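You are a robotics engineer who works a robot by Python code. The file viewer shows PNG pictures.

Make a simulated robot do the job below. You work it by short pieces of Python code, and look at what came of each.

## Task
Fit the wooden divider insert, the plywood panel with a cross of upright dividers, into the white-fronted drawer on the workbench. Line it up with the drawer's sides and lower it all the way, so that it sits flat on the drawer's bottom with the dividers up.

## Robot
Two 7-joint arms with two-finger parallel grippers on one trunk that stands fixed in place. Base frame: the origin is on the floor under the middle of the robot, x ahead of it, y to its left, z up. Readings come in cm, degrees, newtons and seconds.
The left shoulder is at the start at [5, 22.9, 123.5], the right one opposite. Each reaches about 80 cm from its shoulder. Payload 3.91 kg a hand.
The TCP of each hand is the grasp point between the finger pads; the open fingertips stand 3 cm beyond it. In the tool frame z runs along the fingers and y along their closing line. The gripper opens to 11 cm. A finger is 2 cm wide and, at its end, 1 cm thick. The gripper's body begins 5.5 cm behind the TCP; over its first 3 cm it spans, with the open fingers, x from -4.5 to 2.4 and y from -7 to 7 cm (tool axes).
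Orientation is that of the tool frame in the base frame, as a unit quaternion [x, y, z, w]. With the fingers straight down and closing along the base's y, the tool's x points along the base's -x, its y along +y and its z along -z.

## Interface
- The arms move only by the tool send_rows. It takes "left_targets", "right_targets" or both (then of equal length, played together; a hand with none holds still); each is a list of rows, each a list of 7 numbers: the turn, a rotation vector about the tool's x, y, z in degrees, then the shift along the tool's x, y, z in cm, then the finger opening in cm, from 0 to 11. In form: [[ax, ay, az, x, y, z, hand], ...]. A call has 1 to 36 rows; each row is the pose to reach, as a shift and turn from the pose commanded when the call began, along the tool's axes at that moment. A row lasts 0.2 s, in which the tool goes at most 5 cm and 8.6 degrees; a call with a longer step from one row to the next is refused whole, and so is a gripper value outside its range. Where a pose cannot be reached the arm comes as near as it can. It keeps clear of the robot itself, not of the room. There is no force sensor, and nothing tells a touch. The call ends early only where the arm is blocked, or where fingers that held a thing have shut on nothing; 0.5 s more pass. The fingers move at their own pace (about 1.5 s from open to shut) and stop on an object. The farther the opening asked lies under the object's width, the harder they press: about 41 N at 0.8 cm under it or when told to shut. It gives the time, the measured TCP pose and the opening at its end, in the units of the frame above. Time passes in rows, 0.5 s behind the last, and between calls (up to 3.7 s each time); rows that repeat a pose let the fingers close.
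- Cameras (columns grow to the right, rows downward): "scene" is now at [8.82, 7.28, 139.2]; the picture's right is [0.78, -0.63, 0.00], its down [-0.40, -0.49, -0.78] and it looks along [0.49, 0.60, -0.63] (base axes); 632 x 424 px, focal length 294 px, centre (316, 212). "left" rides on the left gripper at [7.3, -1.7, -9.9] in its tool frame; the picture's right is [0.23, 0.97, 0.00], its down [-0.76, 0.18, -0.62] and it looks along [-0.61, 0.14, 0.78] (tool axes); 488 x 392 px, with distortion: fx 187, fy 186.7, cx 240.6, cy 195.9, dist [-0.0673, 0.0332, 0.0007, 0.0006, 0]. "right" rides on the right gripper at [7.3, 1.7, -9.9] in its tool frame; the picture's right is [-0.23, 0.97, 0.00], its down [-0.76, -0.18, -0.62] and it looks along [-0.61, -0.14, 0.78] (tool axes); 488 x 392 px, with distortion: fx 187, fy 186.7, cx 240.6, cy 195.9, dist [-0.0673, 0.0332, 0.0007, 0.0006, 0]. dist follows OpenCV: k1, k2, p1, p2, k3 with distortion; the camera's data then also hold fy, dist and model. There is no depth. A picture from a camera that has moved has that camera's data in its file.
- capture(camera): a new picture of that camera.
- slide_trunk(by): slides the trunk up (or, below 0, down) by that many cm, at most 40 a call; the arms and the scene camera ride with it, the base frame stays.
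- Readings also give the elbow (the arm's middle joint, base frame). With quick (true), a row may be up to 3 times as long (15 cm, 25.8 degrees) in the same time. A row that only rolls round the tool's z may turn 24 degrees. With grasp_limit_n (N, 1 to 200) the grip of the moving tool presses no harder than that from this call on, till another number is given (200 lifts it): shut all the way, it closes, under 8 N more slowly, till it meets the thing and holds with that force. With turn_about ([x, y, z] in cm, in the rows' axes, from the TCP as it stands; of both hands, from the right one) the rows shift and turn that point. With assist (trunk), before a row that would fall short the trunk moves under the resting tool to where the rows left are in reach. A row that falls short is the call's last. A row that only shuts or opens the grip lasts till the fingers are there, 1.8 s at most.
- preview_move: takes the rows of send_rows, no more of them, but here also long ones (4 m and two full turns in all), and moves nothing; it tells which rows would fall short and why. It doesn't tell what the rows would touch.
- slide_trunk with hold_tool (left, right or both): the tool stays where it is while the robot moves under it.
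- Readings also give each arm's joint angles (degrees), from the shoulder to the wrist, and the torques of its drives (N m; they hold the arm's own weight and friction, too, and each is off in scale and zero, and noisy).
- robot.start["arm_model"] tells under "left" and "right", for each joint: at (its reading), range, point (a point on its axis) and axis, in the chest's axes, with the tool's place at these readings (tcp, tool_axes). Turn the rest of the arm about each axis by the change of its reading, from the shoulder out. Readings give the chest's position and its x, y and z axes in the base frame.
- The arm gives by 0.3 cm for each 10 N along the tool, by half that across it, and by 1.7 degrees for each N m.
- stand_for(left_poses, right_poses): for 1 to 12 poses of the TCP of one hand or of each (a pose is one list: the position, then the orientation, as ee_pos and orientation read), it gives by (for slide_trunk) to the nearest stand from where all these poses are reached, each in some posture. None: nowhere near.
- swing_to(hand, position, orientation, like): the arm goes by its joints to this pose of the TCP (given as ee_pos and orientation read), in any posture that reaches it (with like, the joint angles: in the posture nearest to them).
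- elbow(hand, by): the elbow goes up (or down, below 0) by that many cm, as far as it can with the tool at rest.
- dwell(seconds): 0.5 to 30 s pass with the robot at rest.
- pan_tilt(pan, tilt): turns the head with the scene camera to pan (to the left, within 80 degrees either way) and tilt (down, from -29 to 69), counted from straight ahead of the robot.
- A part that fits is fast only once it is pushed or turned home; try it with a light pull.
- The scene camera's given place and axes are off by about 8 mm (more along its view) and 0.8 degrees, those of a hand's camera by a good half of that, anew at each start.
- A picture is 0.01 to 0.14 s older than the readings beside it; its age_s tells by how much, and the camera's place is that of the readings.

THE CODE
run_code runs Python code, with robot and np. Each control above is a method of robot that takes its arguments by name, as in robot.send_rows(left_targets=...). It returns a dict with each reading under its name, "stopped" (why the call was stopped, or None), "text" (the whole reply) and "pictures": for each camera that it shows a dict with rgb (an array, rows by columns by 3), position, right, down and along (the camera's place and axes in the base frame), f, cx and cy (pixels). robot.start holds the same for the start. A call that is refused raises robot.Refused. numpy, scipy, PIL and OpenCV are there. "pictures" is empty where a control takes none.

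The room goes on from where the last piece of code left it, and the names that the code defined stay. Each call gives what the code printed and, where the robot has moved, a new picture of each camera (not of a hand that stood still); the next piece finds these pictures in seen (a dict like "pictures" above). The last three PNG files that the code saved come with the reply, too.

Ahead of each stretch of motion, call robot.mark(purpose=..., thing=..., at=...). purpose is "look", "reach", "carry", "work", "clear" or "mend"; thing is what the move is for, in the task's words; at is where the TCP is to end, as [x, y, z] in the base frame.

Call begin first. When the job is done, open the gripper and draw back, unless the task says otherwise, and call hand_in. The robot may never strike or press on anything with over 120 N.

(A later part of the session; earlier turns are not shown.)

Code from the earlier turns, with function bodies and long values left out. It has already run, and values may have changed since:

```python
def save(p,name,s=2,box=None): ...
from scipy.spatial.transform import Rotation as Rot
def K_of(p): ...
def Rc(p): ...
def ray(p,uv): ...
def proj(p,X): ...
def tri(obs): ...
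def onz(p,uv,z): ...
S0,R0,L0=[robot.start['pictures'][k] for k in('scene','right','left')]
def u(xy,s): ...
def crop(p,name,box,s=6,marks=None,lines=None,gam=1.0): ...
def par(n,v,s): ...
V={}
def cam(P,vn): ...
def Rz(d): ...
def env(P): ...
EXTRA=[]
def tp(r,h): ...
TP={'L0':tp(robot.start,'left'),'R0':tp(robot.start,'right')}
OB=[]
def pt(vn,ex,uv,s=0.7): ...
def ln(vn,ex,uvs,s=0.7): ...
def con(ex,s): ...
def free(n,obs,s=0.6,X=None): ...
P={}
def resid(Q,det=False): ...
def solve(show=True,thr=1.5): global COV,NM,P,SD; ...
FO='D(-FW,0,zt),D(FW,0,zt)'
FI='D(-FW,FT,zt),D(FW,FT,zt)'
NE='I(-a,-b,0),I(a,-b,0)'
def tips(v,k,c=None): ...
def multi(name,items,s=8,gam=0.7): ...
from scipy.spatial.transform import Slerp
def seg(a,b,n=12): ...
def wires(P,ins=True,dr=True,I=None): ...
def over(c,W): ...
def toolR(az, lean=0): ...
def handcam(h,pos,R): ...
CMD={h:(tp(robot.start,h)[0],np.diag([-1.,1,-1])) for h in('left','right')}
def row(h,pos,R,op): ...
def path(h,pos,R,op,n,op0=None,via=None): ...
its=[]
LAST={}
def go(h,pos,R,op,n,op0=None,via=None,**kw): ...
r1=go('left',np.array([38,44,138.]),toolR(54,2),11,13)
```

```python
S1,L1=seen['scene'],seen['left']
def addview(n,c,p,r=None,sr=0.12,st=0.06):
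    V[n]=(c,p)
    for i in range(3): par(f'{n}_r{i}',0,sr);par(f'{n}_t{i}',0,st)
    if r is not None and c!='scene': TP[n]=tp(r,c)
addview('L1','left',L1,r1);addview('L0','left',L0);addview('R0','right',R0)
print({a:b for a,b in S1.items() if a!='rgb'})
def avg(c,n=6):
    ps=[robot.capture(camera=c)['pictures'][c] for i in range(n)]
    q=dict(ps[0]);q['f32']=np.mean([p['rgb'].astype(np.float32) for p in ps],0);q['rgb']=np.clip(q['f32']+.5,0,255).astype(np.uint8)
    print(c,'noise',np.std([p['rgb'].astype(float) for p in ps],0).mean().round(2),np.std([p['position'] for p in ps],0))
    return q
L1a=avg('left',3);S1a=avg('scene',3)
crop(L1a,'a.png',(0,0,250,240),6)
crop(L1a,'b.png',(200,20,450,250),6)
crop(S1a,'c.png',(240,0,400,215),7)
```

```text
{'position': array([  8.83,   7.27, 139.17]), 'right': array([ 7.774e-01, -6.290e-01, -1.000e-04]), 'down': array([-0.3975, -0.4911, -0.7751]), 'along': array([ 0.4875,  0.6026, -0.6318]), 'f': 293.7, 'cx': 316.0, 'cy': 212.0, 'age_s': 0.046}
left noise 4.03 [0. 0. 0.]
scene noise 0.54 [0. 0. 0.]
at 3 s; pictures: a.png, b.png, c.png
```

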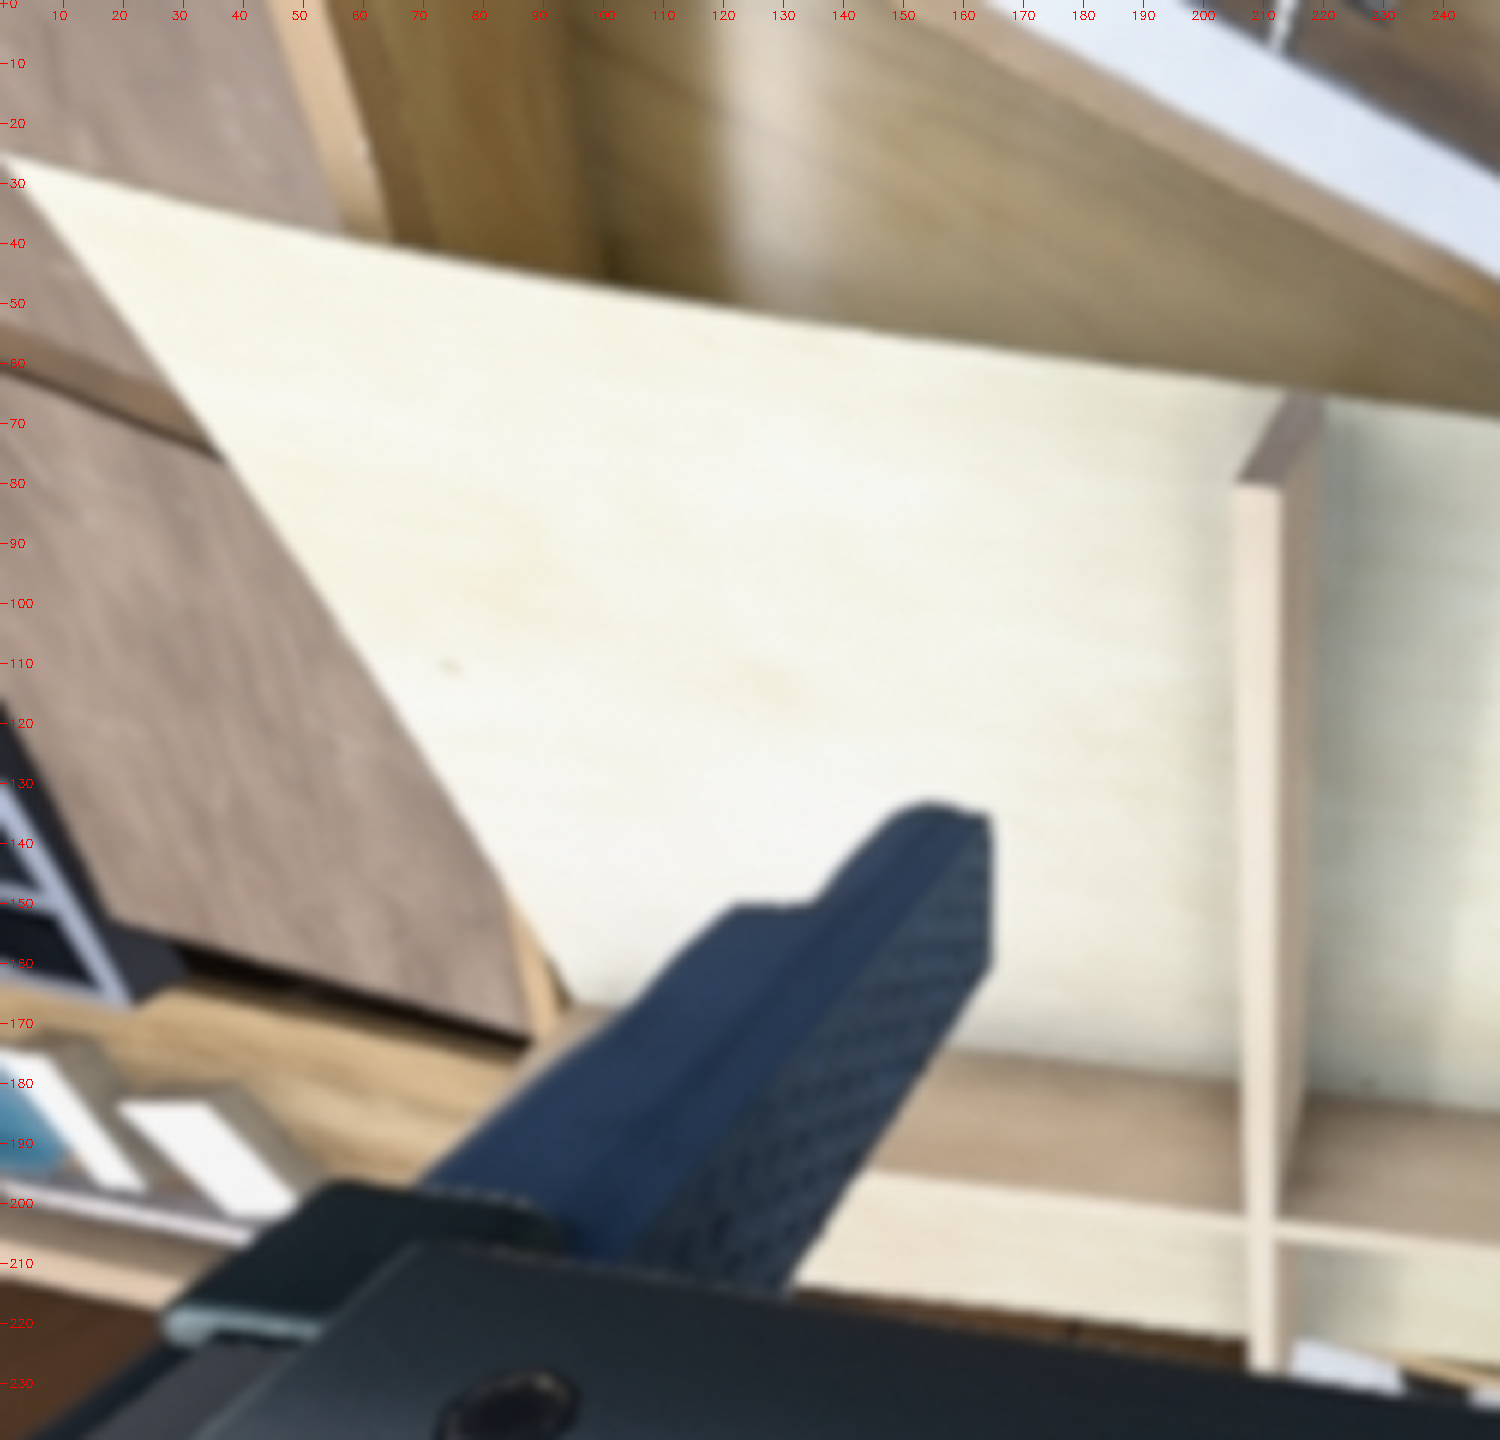

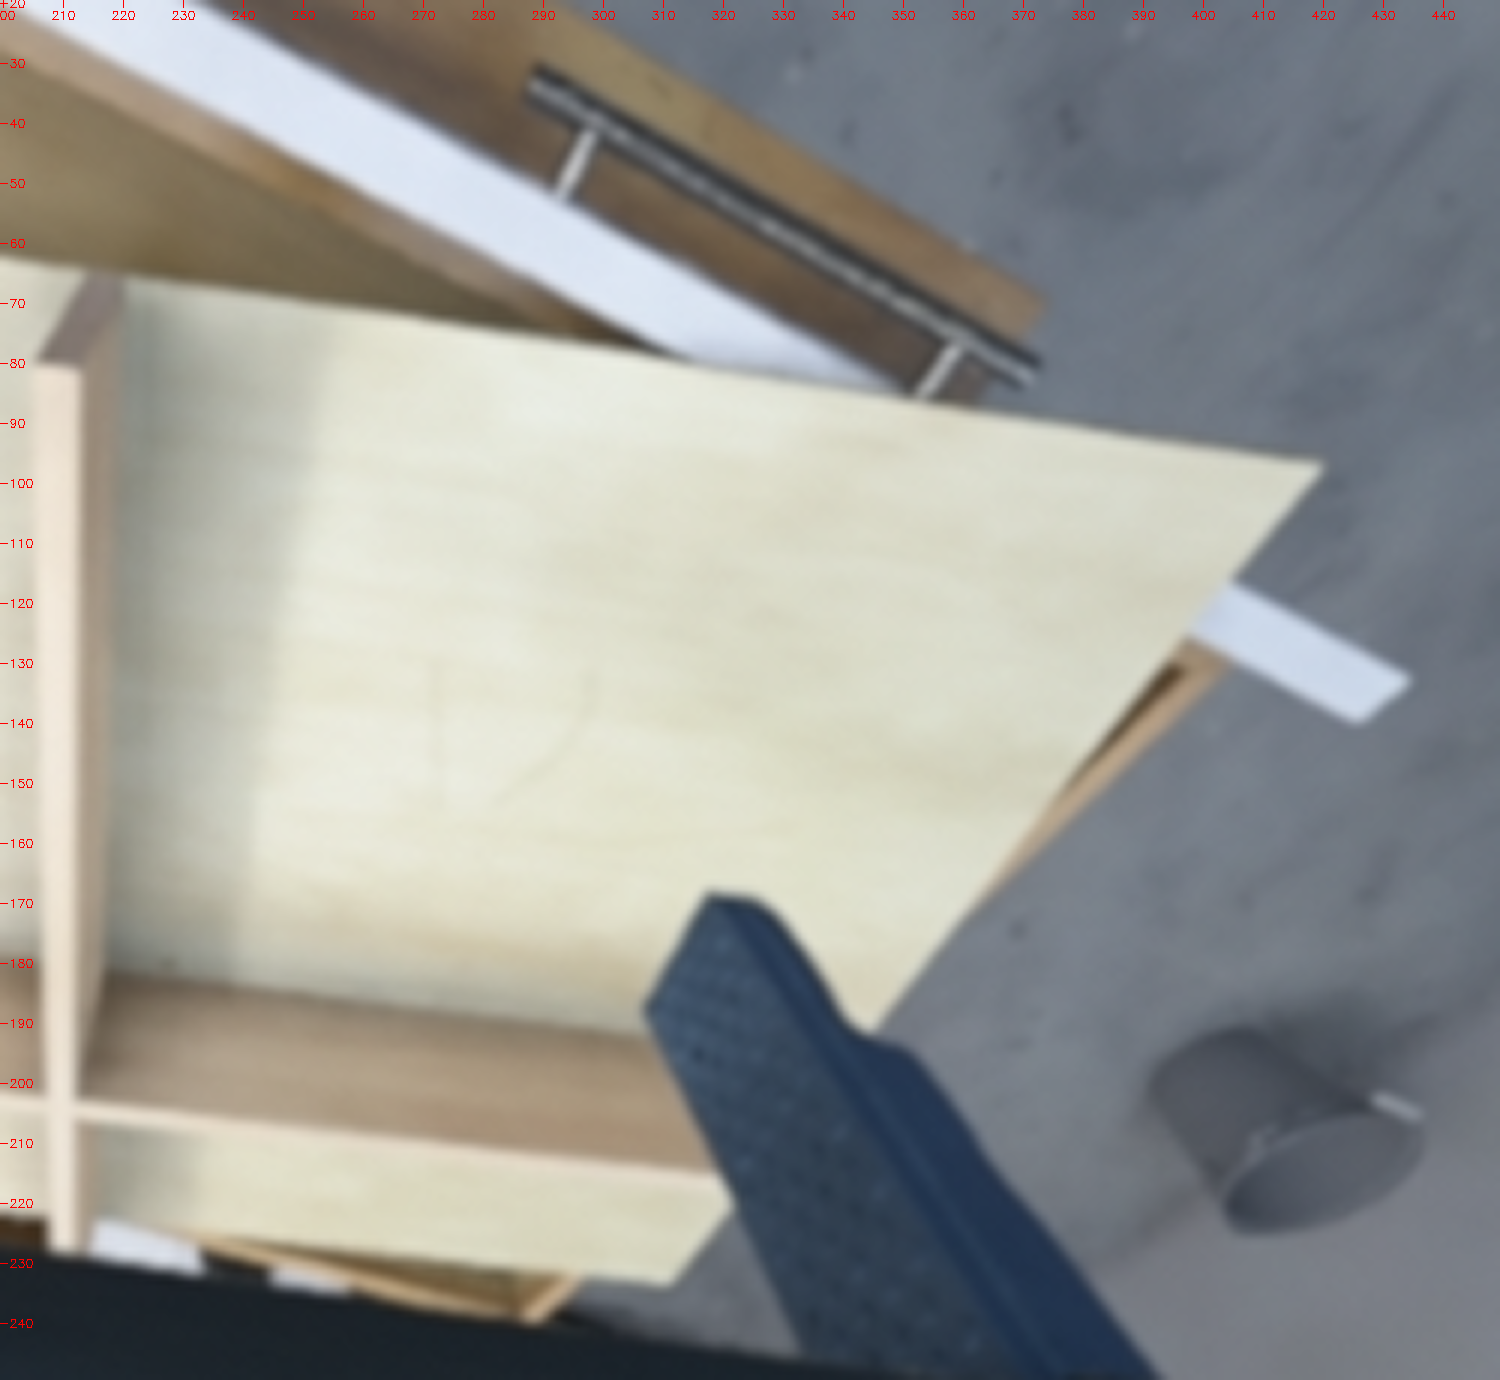

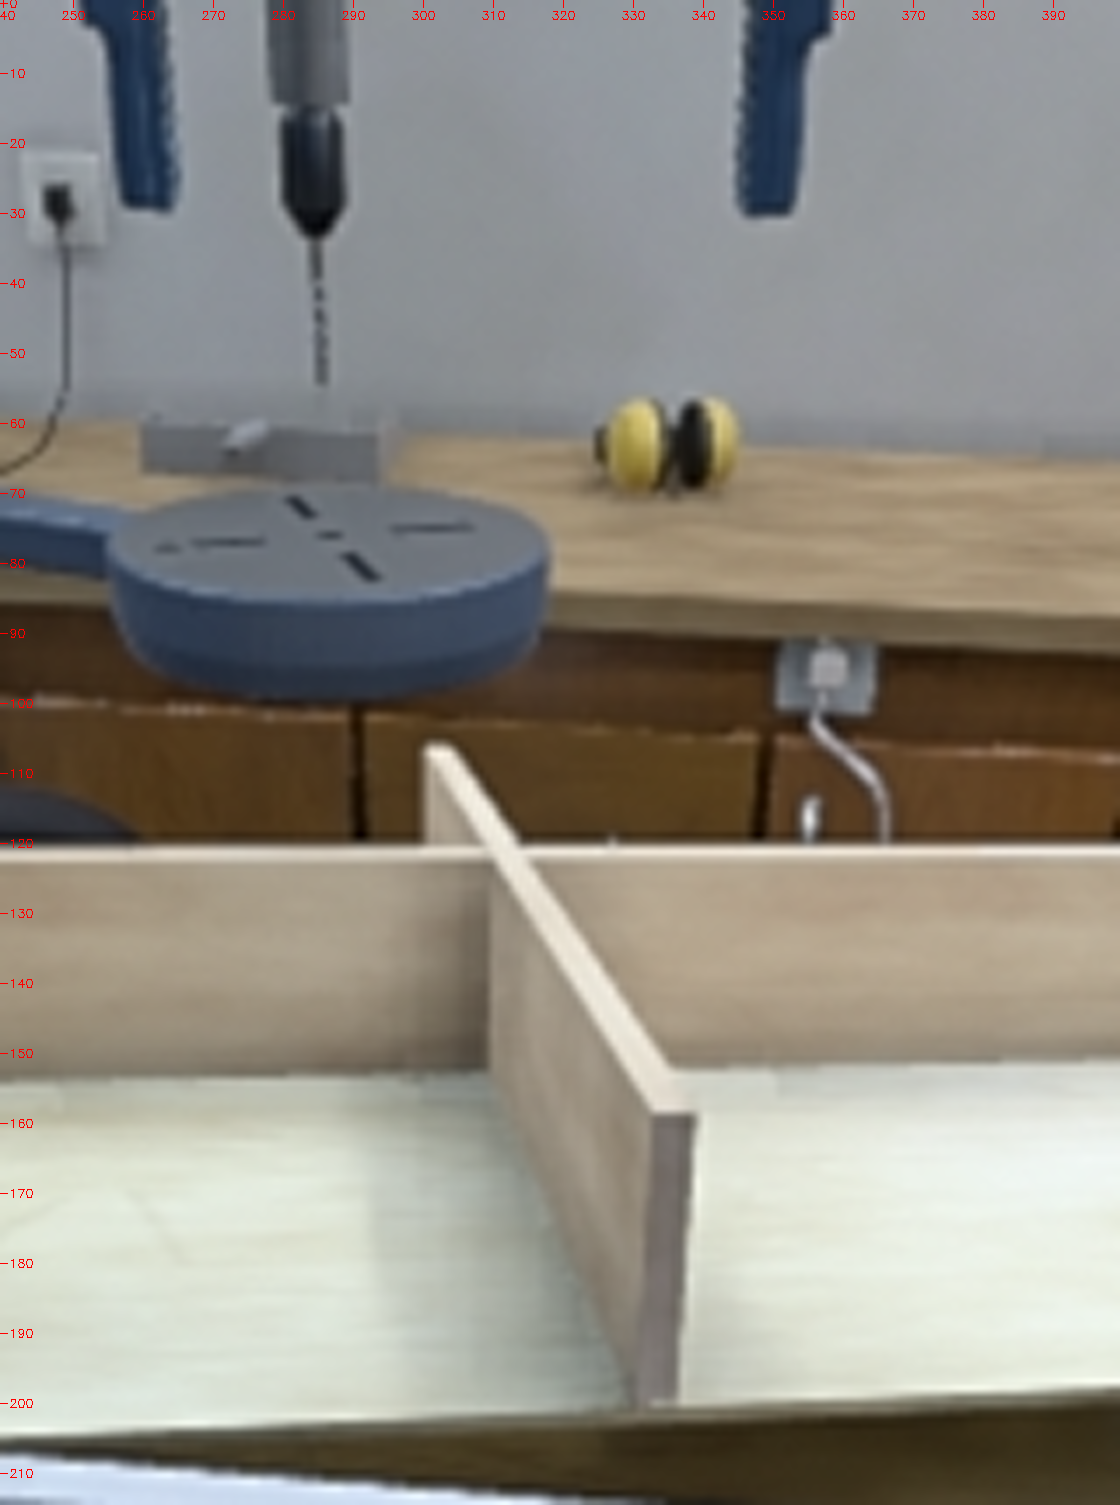

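```python
V['S1']=('scene',S1a)
RE='I(a,-b,0),I(a,b2,0)';LE='I(-a,-b,0),I(-a,b2,0)';FE='I(-a,b2,0),I(a,b2,0)'
RWI='D(io+IW,0,zw),D(io+IW,40,zw)';RWO='D(io+IW+WT,0,zw),D(io+IW+WT,40,zw)';LWI='D(io-IW,0,zw),D(io-IW,40,zw)';LWO='D(io-IW-WT,0,zw),D(io-IW-WT,40,zw)'
FWI='D(-IW,v0,zw),D(IW,v0,zw)';BWI='D(-IW,v1,zw),D(IW,v1,zw)';BWO='D(-IW,v1+WT,zw),D(IW,v1+WT,zw)'
ln('L1',NE,[(2,25.7),(65,40.3),(150,55.2),(250,69.3),(313,80)]);pt('L1','I(-a,-b,0)',(420.3,96.3))
ln('L1',RE,[(10,39.5),(37,75),(60,111.5),(84,149)]);pt('L1','I(a,-dt/2,0)',(95,166.5))
ln('L1',LE,[(405,115.5),(345.5,191)]);pt('L1','I(-a,b2,0)',(311.3,234));ln('L1',FE,[(133,213.2),(206,222),(260,228)])
pt('L1','I(sx+dt/2,-b,dh)',(205.3,80));pt('L1','I(sx-dt/2,-b,dh)',(213,80.7))
ln('L1','I(-a,-dt/2,0),I(a,-dt/2,0)',[(160,174),(205,179.5),(218,181),(306,192)]);ln('L1','I(-a,-dt/2,dh),I(a,-dt/2,dh)',[(145,194.3),(205,202),(215,203),(317,215)])
pt('L1','I(sx,0,dh)',(209.6,204))
ln('L1',RWO,[(45,0),(57,36),(84.5,155),(88.5,172)]);ln('L1',RWI,[(54,0),(64.3,38),(90,160),(92.5,169)])
ln('L1',FWI,[(146,0),(200,28),(248,52),(292,74.5)],1)
ln('L1',FI,[(164,0),(205,22),(248,45),(313,79),(398,126)]);ln('L1',FO,[(196,0),(248,29),(293,53.5),(345,82.5),(406,116.5)])
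pt('L1','D(-FW,0,zt)',(435.3,132.7));pt('L1','D(-FW,FT,zt)',(425.7,140.7))
pt('L1','D(io-IW,v0,zw)',(397.5,131.3));ln('L1',LWI,[(378,150)]);ln('L1',LWO,[(404.5,130),(365,166.3),(296.5,233)]);pt('L1','D(io-IW-WT,v1+WT,zw)',(289,240.5));pt('L1','D(io-IW,v1,zw)',(287,238))
ln('L1',BWI,[(240,226.5)]);ln('L1',BWO,[(234,227)])
free('h3',{'L1':(288,33.2),'L0':(299.8,145),'S0':(268.8,269.2)},.8);free('h4',{'L1':(372,82),'L0':(403.3,91.5)},.8)
free('bc',{'L1':(374.5,69.5),'L0':(396,56.5)},1.2)
free('knot',{'L1':(74.3,110.6),'S0':(450,171.8)},.5);con('(RI.T@(F("knot")-oI))[2]',.05)
pt('S1','I(sx,0,dh)',(311.8,121));pt('S1','I(sx,b2,dh)',(301.8,105.8));pt('S1','I(sx-dt/2,-b,dh)',(332.5,158.6));pt('S1','I(sx-dt/2,-dt/2,0)',(309.5,152.4))
pt('S1','T("L1",ftx,fty,ftz)',(264.3,30),1);pt('S1','T("L1",ftx,-fty,ftz)',(345.5,30.6),1)
par('io',0,3)
OB[:]=[o for o in OB if not (o[1]=='S0' and o[2]=='D(FW,0,zb)')]
solve()
crop(L1a,'a.png',(0,0,488,260),4,lines=over(cam(P,'L1'),wires(P)))
crop(S1a,'b.png',(100,80,600,280),4,lines=over(cam(P,'S1'),wires(P)))
```

```text
cost 144.1 443
scene_r0=1.39±0.13  scene_t0=1.57±0.09  scene_r1=0.32±0.14  scene_t1=-0.28±0.19  scene_r2=-1.24±0.12  scene_t2=-1.44±0.16  left_r0=-0.99±0.17  left_t0=-0.18±0.06  left_r1=0.26±0.20  left_t1=0.01±0.15  left_r2=0.02±0.18  left_t2=0.89±0.22  right_r0=-0.83±0.20  right_t0=0.00±0.06  right_r1=0.20±0.17  right_t1=-0.21±0.15  right_r2=0.33±0.16  right_t2=1.20±0.20  dx=32.76±0.16  dy=37.83±0.15  dyaw=-44.60±0.16  FW=43.05±0.19  zb=85.88±0.37  zt=107.86±0.28  FT=1.94±0.05  rs=5.42±0.09  IW=37.52±0.52  io=-3.45±0.15  v0=3.09±0.09  v1=54.03±0.82  zw=100.99±0.68  WT=1.14±0.09  zf=89.74±0.97  ix=53.92±0.22  iy=65.38±0.26  iz=103.63±0.32  iyaw=-29.63±0.17  irx=-8.06±0.19  iry=1.96±0.15  a=36.64±0.16  b=29.72±0.20  b2=22.46±0.33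  pt=0.50±0.30  dh=8.25±0.06  dt=1.17±0.07  sx=1.72±0.11  ftx=0.97±0.03  ftz=2.85±0.23  fty=5.54±0.03  gx=2.41±0.05  gz=-6.43±0.23  gy1=4.64±0.06  gy2=2.55±0.03  hx=2.37±0.06  hy=5.55±0.07  hz=-5.57±0.23
L0 D(FW,0,zb) [1.4 1.6]
L0 D(-FW,0,zb) [-1.9  3.4]
S0 D(FW-rs,0,zb+rs) [-1.4 -1.9]
L0 D(-FW+rs,0,zb+rs) [1.9 1.6]
S0 D(io+IW,0,zw),D(io+IW,40,zw) [ 1.6  0.7 -0.5]
S0 D(io+IW+WT,0,zw),D(io+IW+WT,40,zw) [ 2.7  1.1  0.2 -2.1 -3. ]
S0 T("R0",ftx,fty,ftz) [ 0.5 -2.1]
S0 T("L0",ftx,-fty,ftz) [-1.4 -2. ]
L1 D(io+IW+WT,0,zw),D(io+IW+WT,40,zw) [ 1.2  0.2 -1.8 -2.7]
L1 D(io+IW,0,zw),D(io+IW,40,zw) [ 0.2  0.2 -2.3 -3.4]
L1 D(io-IW-WT,0,zw),D(io-IW-WT,40,zw) [-2.4  0.4  2.6]
L1 D(io-IW-WT,v1+WT,zw) [2.2 1.4]
L1 D(io-IW,v1,zw) [3.3 1.8]
S1 T("L1",ftx,-fty,ftz) [0.4 1.9]
at 3 s; pictures: a.png, b.png
```

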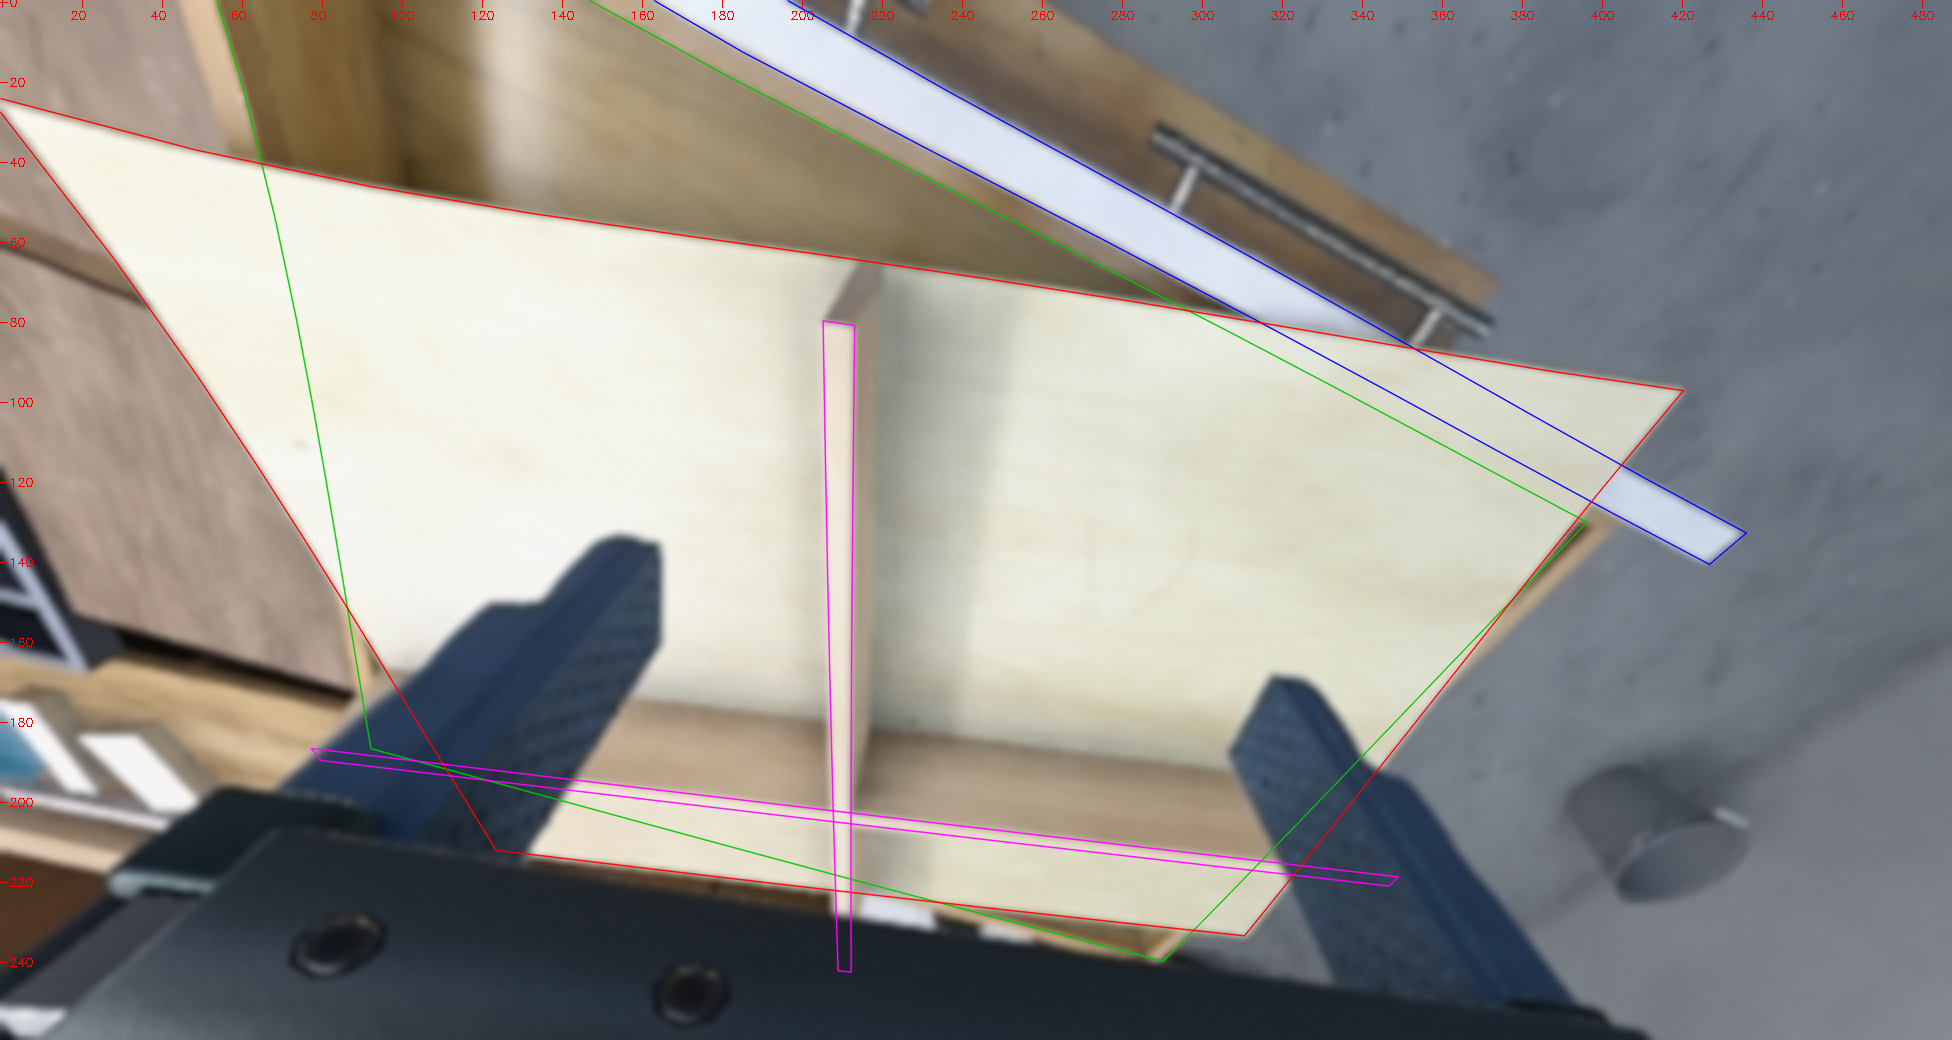

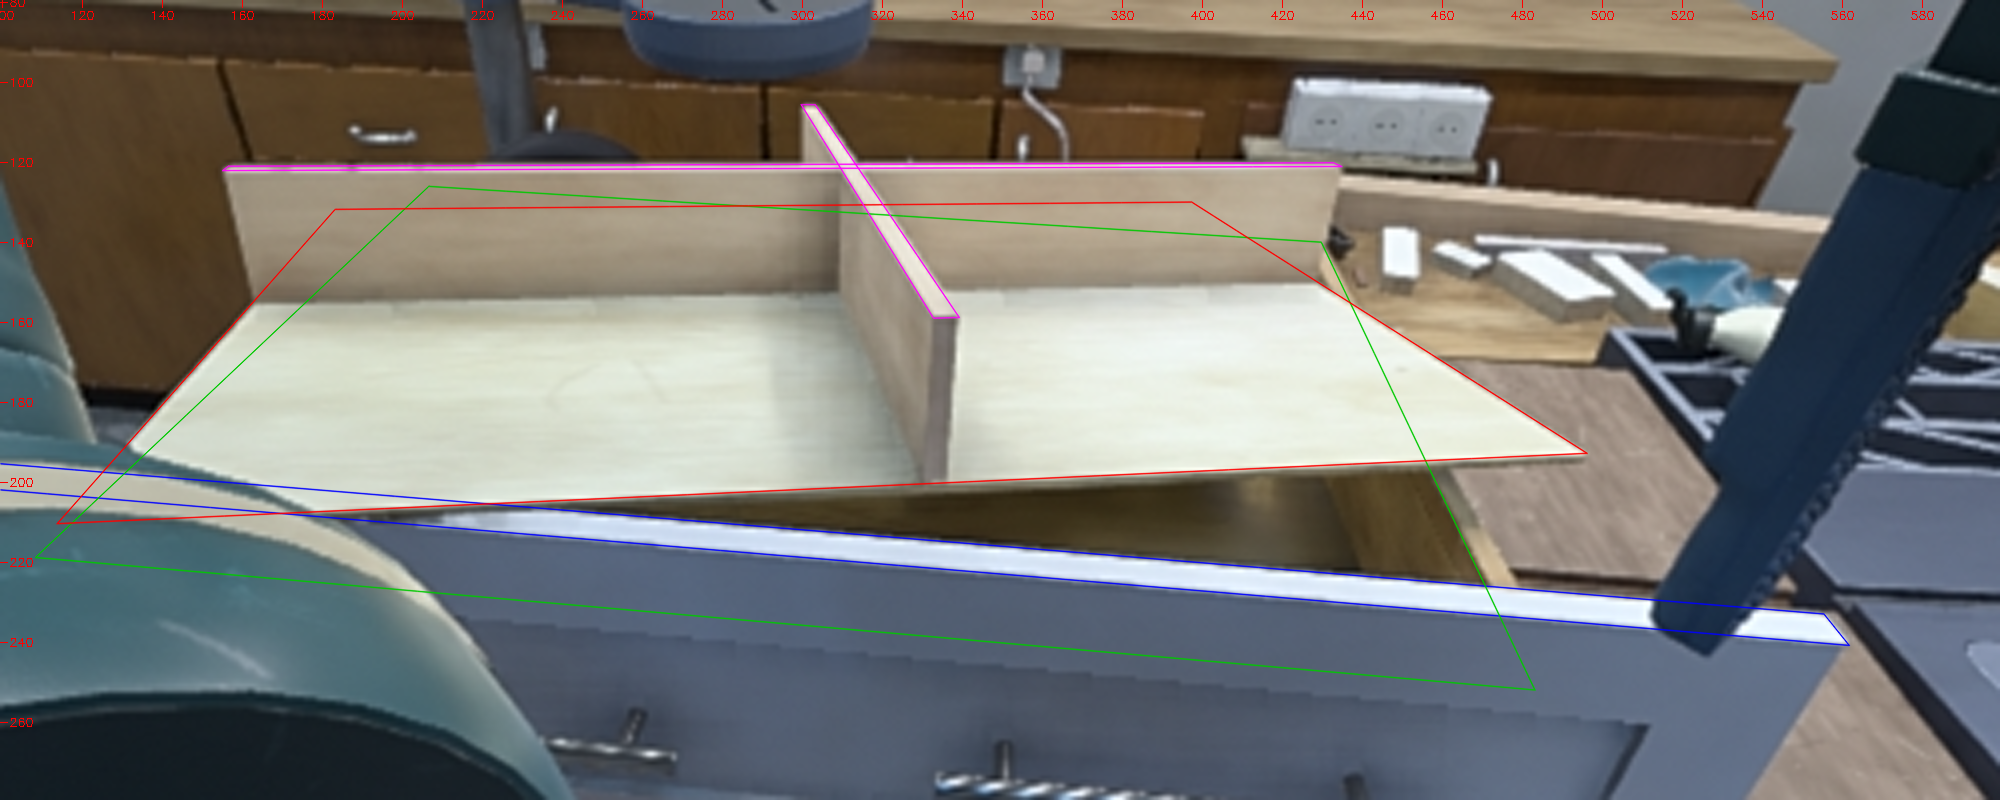

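```python
par('drx',0,4);par('dry',0,1)
def drawer_tilt(e,P):
    RD=Rot.from_euler('ZYX',[P['dyaw'],P.get('dry',0),P.get('drx',0)],degrees=True).as_matrix();oD=np.array([P['dx'],P['dy'],100.])-RD@np.array([0,0,100.])
    e['RD']=RD;e['oD']=oD;e['D']=lambda *x: oD+RD@np.array(x,float)
EXTRA[:]=[drawer_tilt]
par('zbench',86,10)
OB[:]=[o for o in OB if not (o[0]=='c' and o[2].endswith('-zb'))]
for n in 's1 s2 s3 s4 bc'.split(): con(f'{n}_z-zbench',0.1)
solve(thr=1.2)
crop(L1a,'a.png',(0,0,488,260),4,lines=over(cam(P,'L1'),wires(P)))
crop(S1a,'b.png',(100,80,600,280),4,lines=over(cam(P,'S1'),wires(P)))
```

```text
cost 45.9 447
scene_r0=0.79±0.11  scene_t0=1.63±0.09  scene_r1=0.08±0.15  scene_t1=-0.47±0.18  scene_r2=-0.92±0.13  scene_t2=-1.41±0.16  left_r0=-0.08±0.16  left_t0=-0.17±0.06  left_r1=0.31±0.16  left_t1=0.13±0.15  left_r2=0.24±0.14  left_t2=1.13±0.19  right_r0=0.05±0.21  right_t0=0.04±0.06  right_r1=-0.05±0.16  right_t1=-0.07±0.15  right_r2=0.16±0.16  right_t2=1.24±0.19  dx=31.98±0.15  dy=37.33±0.14  dyaw=-44.86±0.16  FW=42.61±0.18  zb=86.28±0.35  zt=107.86±0.26  FT=1.92±0.05  rs=5.50±0.08  IW=36.49±0.45  io=-3.30±0.11  v0=3.23±0.09  v1=54.23±0.73  zw=102.61±0.58  WT=1.22±0.08  zf=91.95±0.88  ix=53.32±0.20  iy=64.84±0.24  iz=103.19±0.30  iyaw=-29.77±0.17  irx=-8.72±0.18  iry=2.37±0.18  a=36.40±0.15  b=29.43±0.18  b2=22.02±0.31  pt=0.50±0.30  dh=8.22±0.06  dt=1.17±0.07  sx=1.71±0.10  ftx=0.97±0.03  ftz=2.98±0.22  fty=5.57±0.03  gx=2.33±0.05  gz=-6.44±0.22  gy1=4.62±0.06  gy2=2.53±0.03  hx=2.30±0.06  hy=5.52±0.07  hz=-5.58±0.22  drx=-3.33±0.22  dry=0.05±0.20  zbench=86.63±0.40
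R0 D(FW,0,zb) [-0.7 -1.2]
L0 D(-FW,0,zb) [-1.7 -0.2]
L0 D(-FW+rs,0,zb+rs) [ 1.8 -0.3]
S0 T("R0",ftx,fty,ftz) [ 0.4 -1.8]
S0 T("L0",hx,hy,hz) [ 0.1 -1.3]
at 3 s; pictures: a.png, b.png
```

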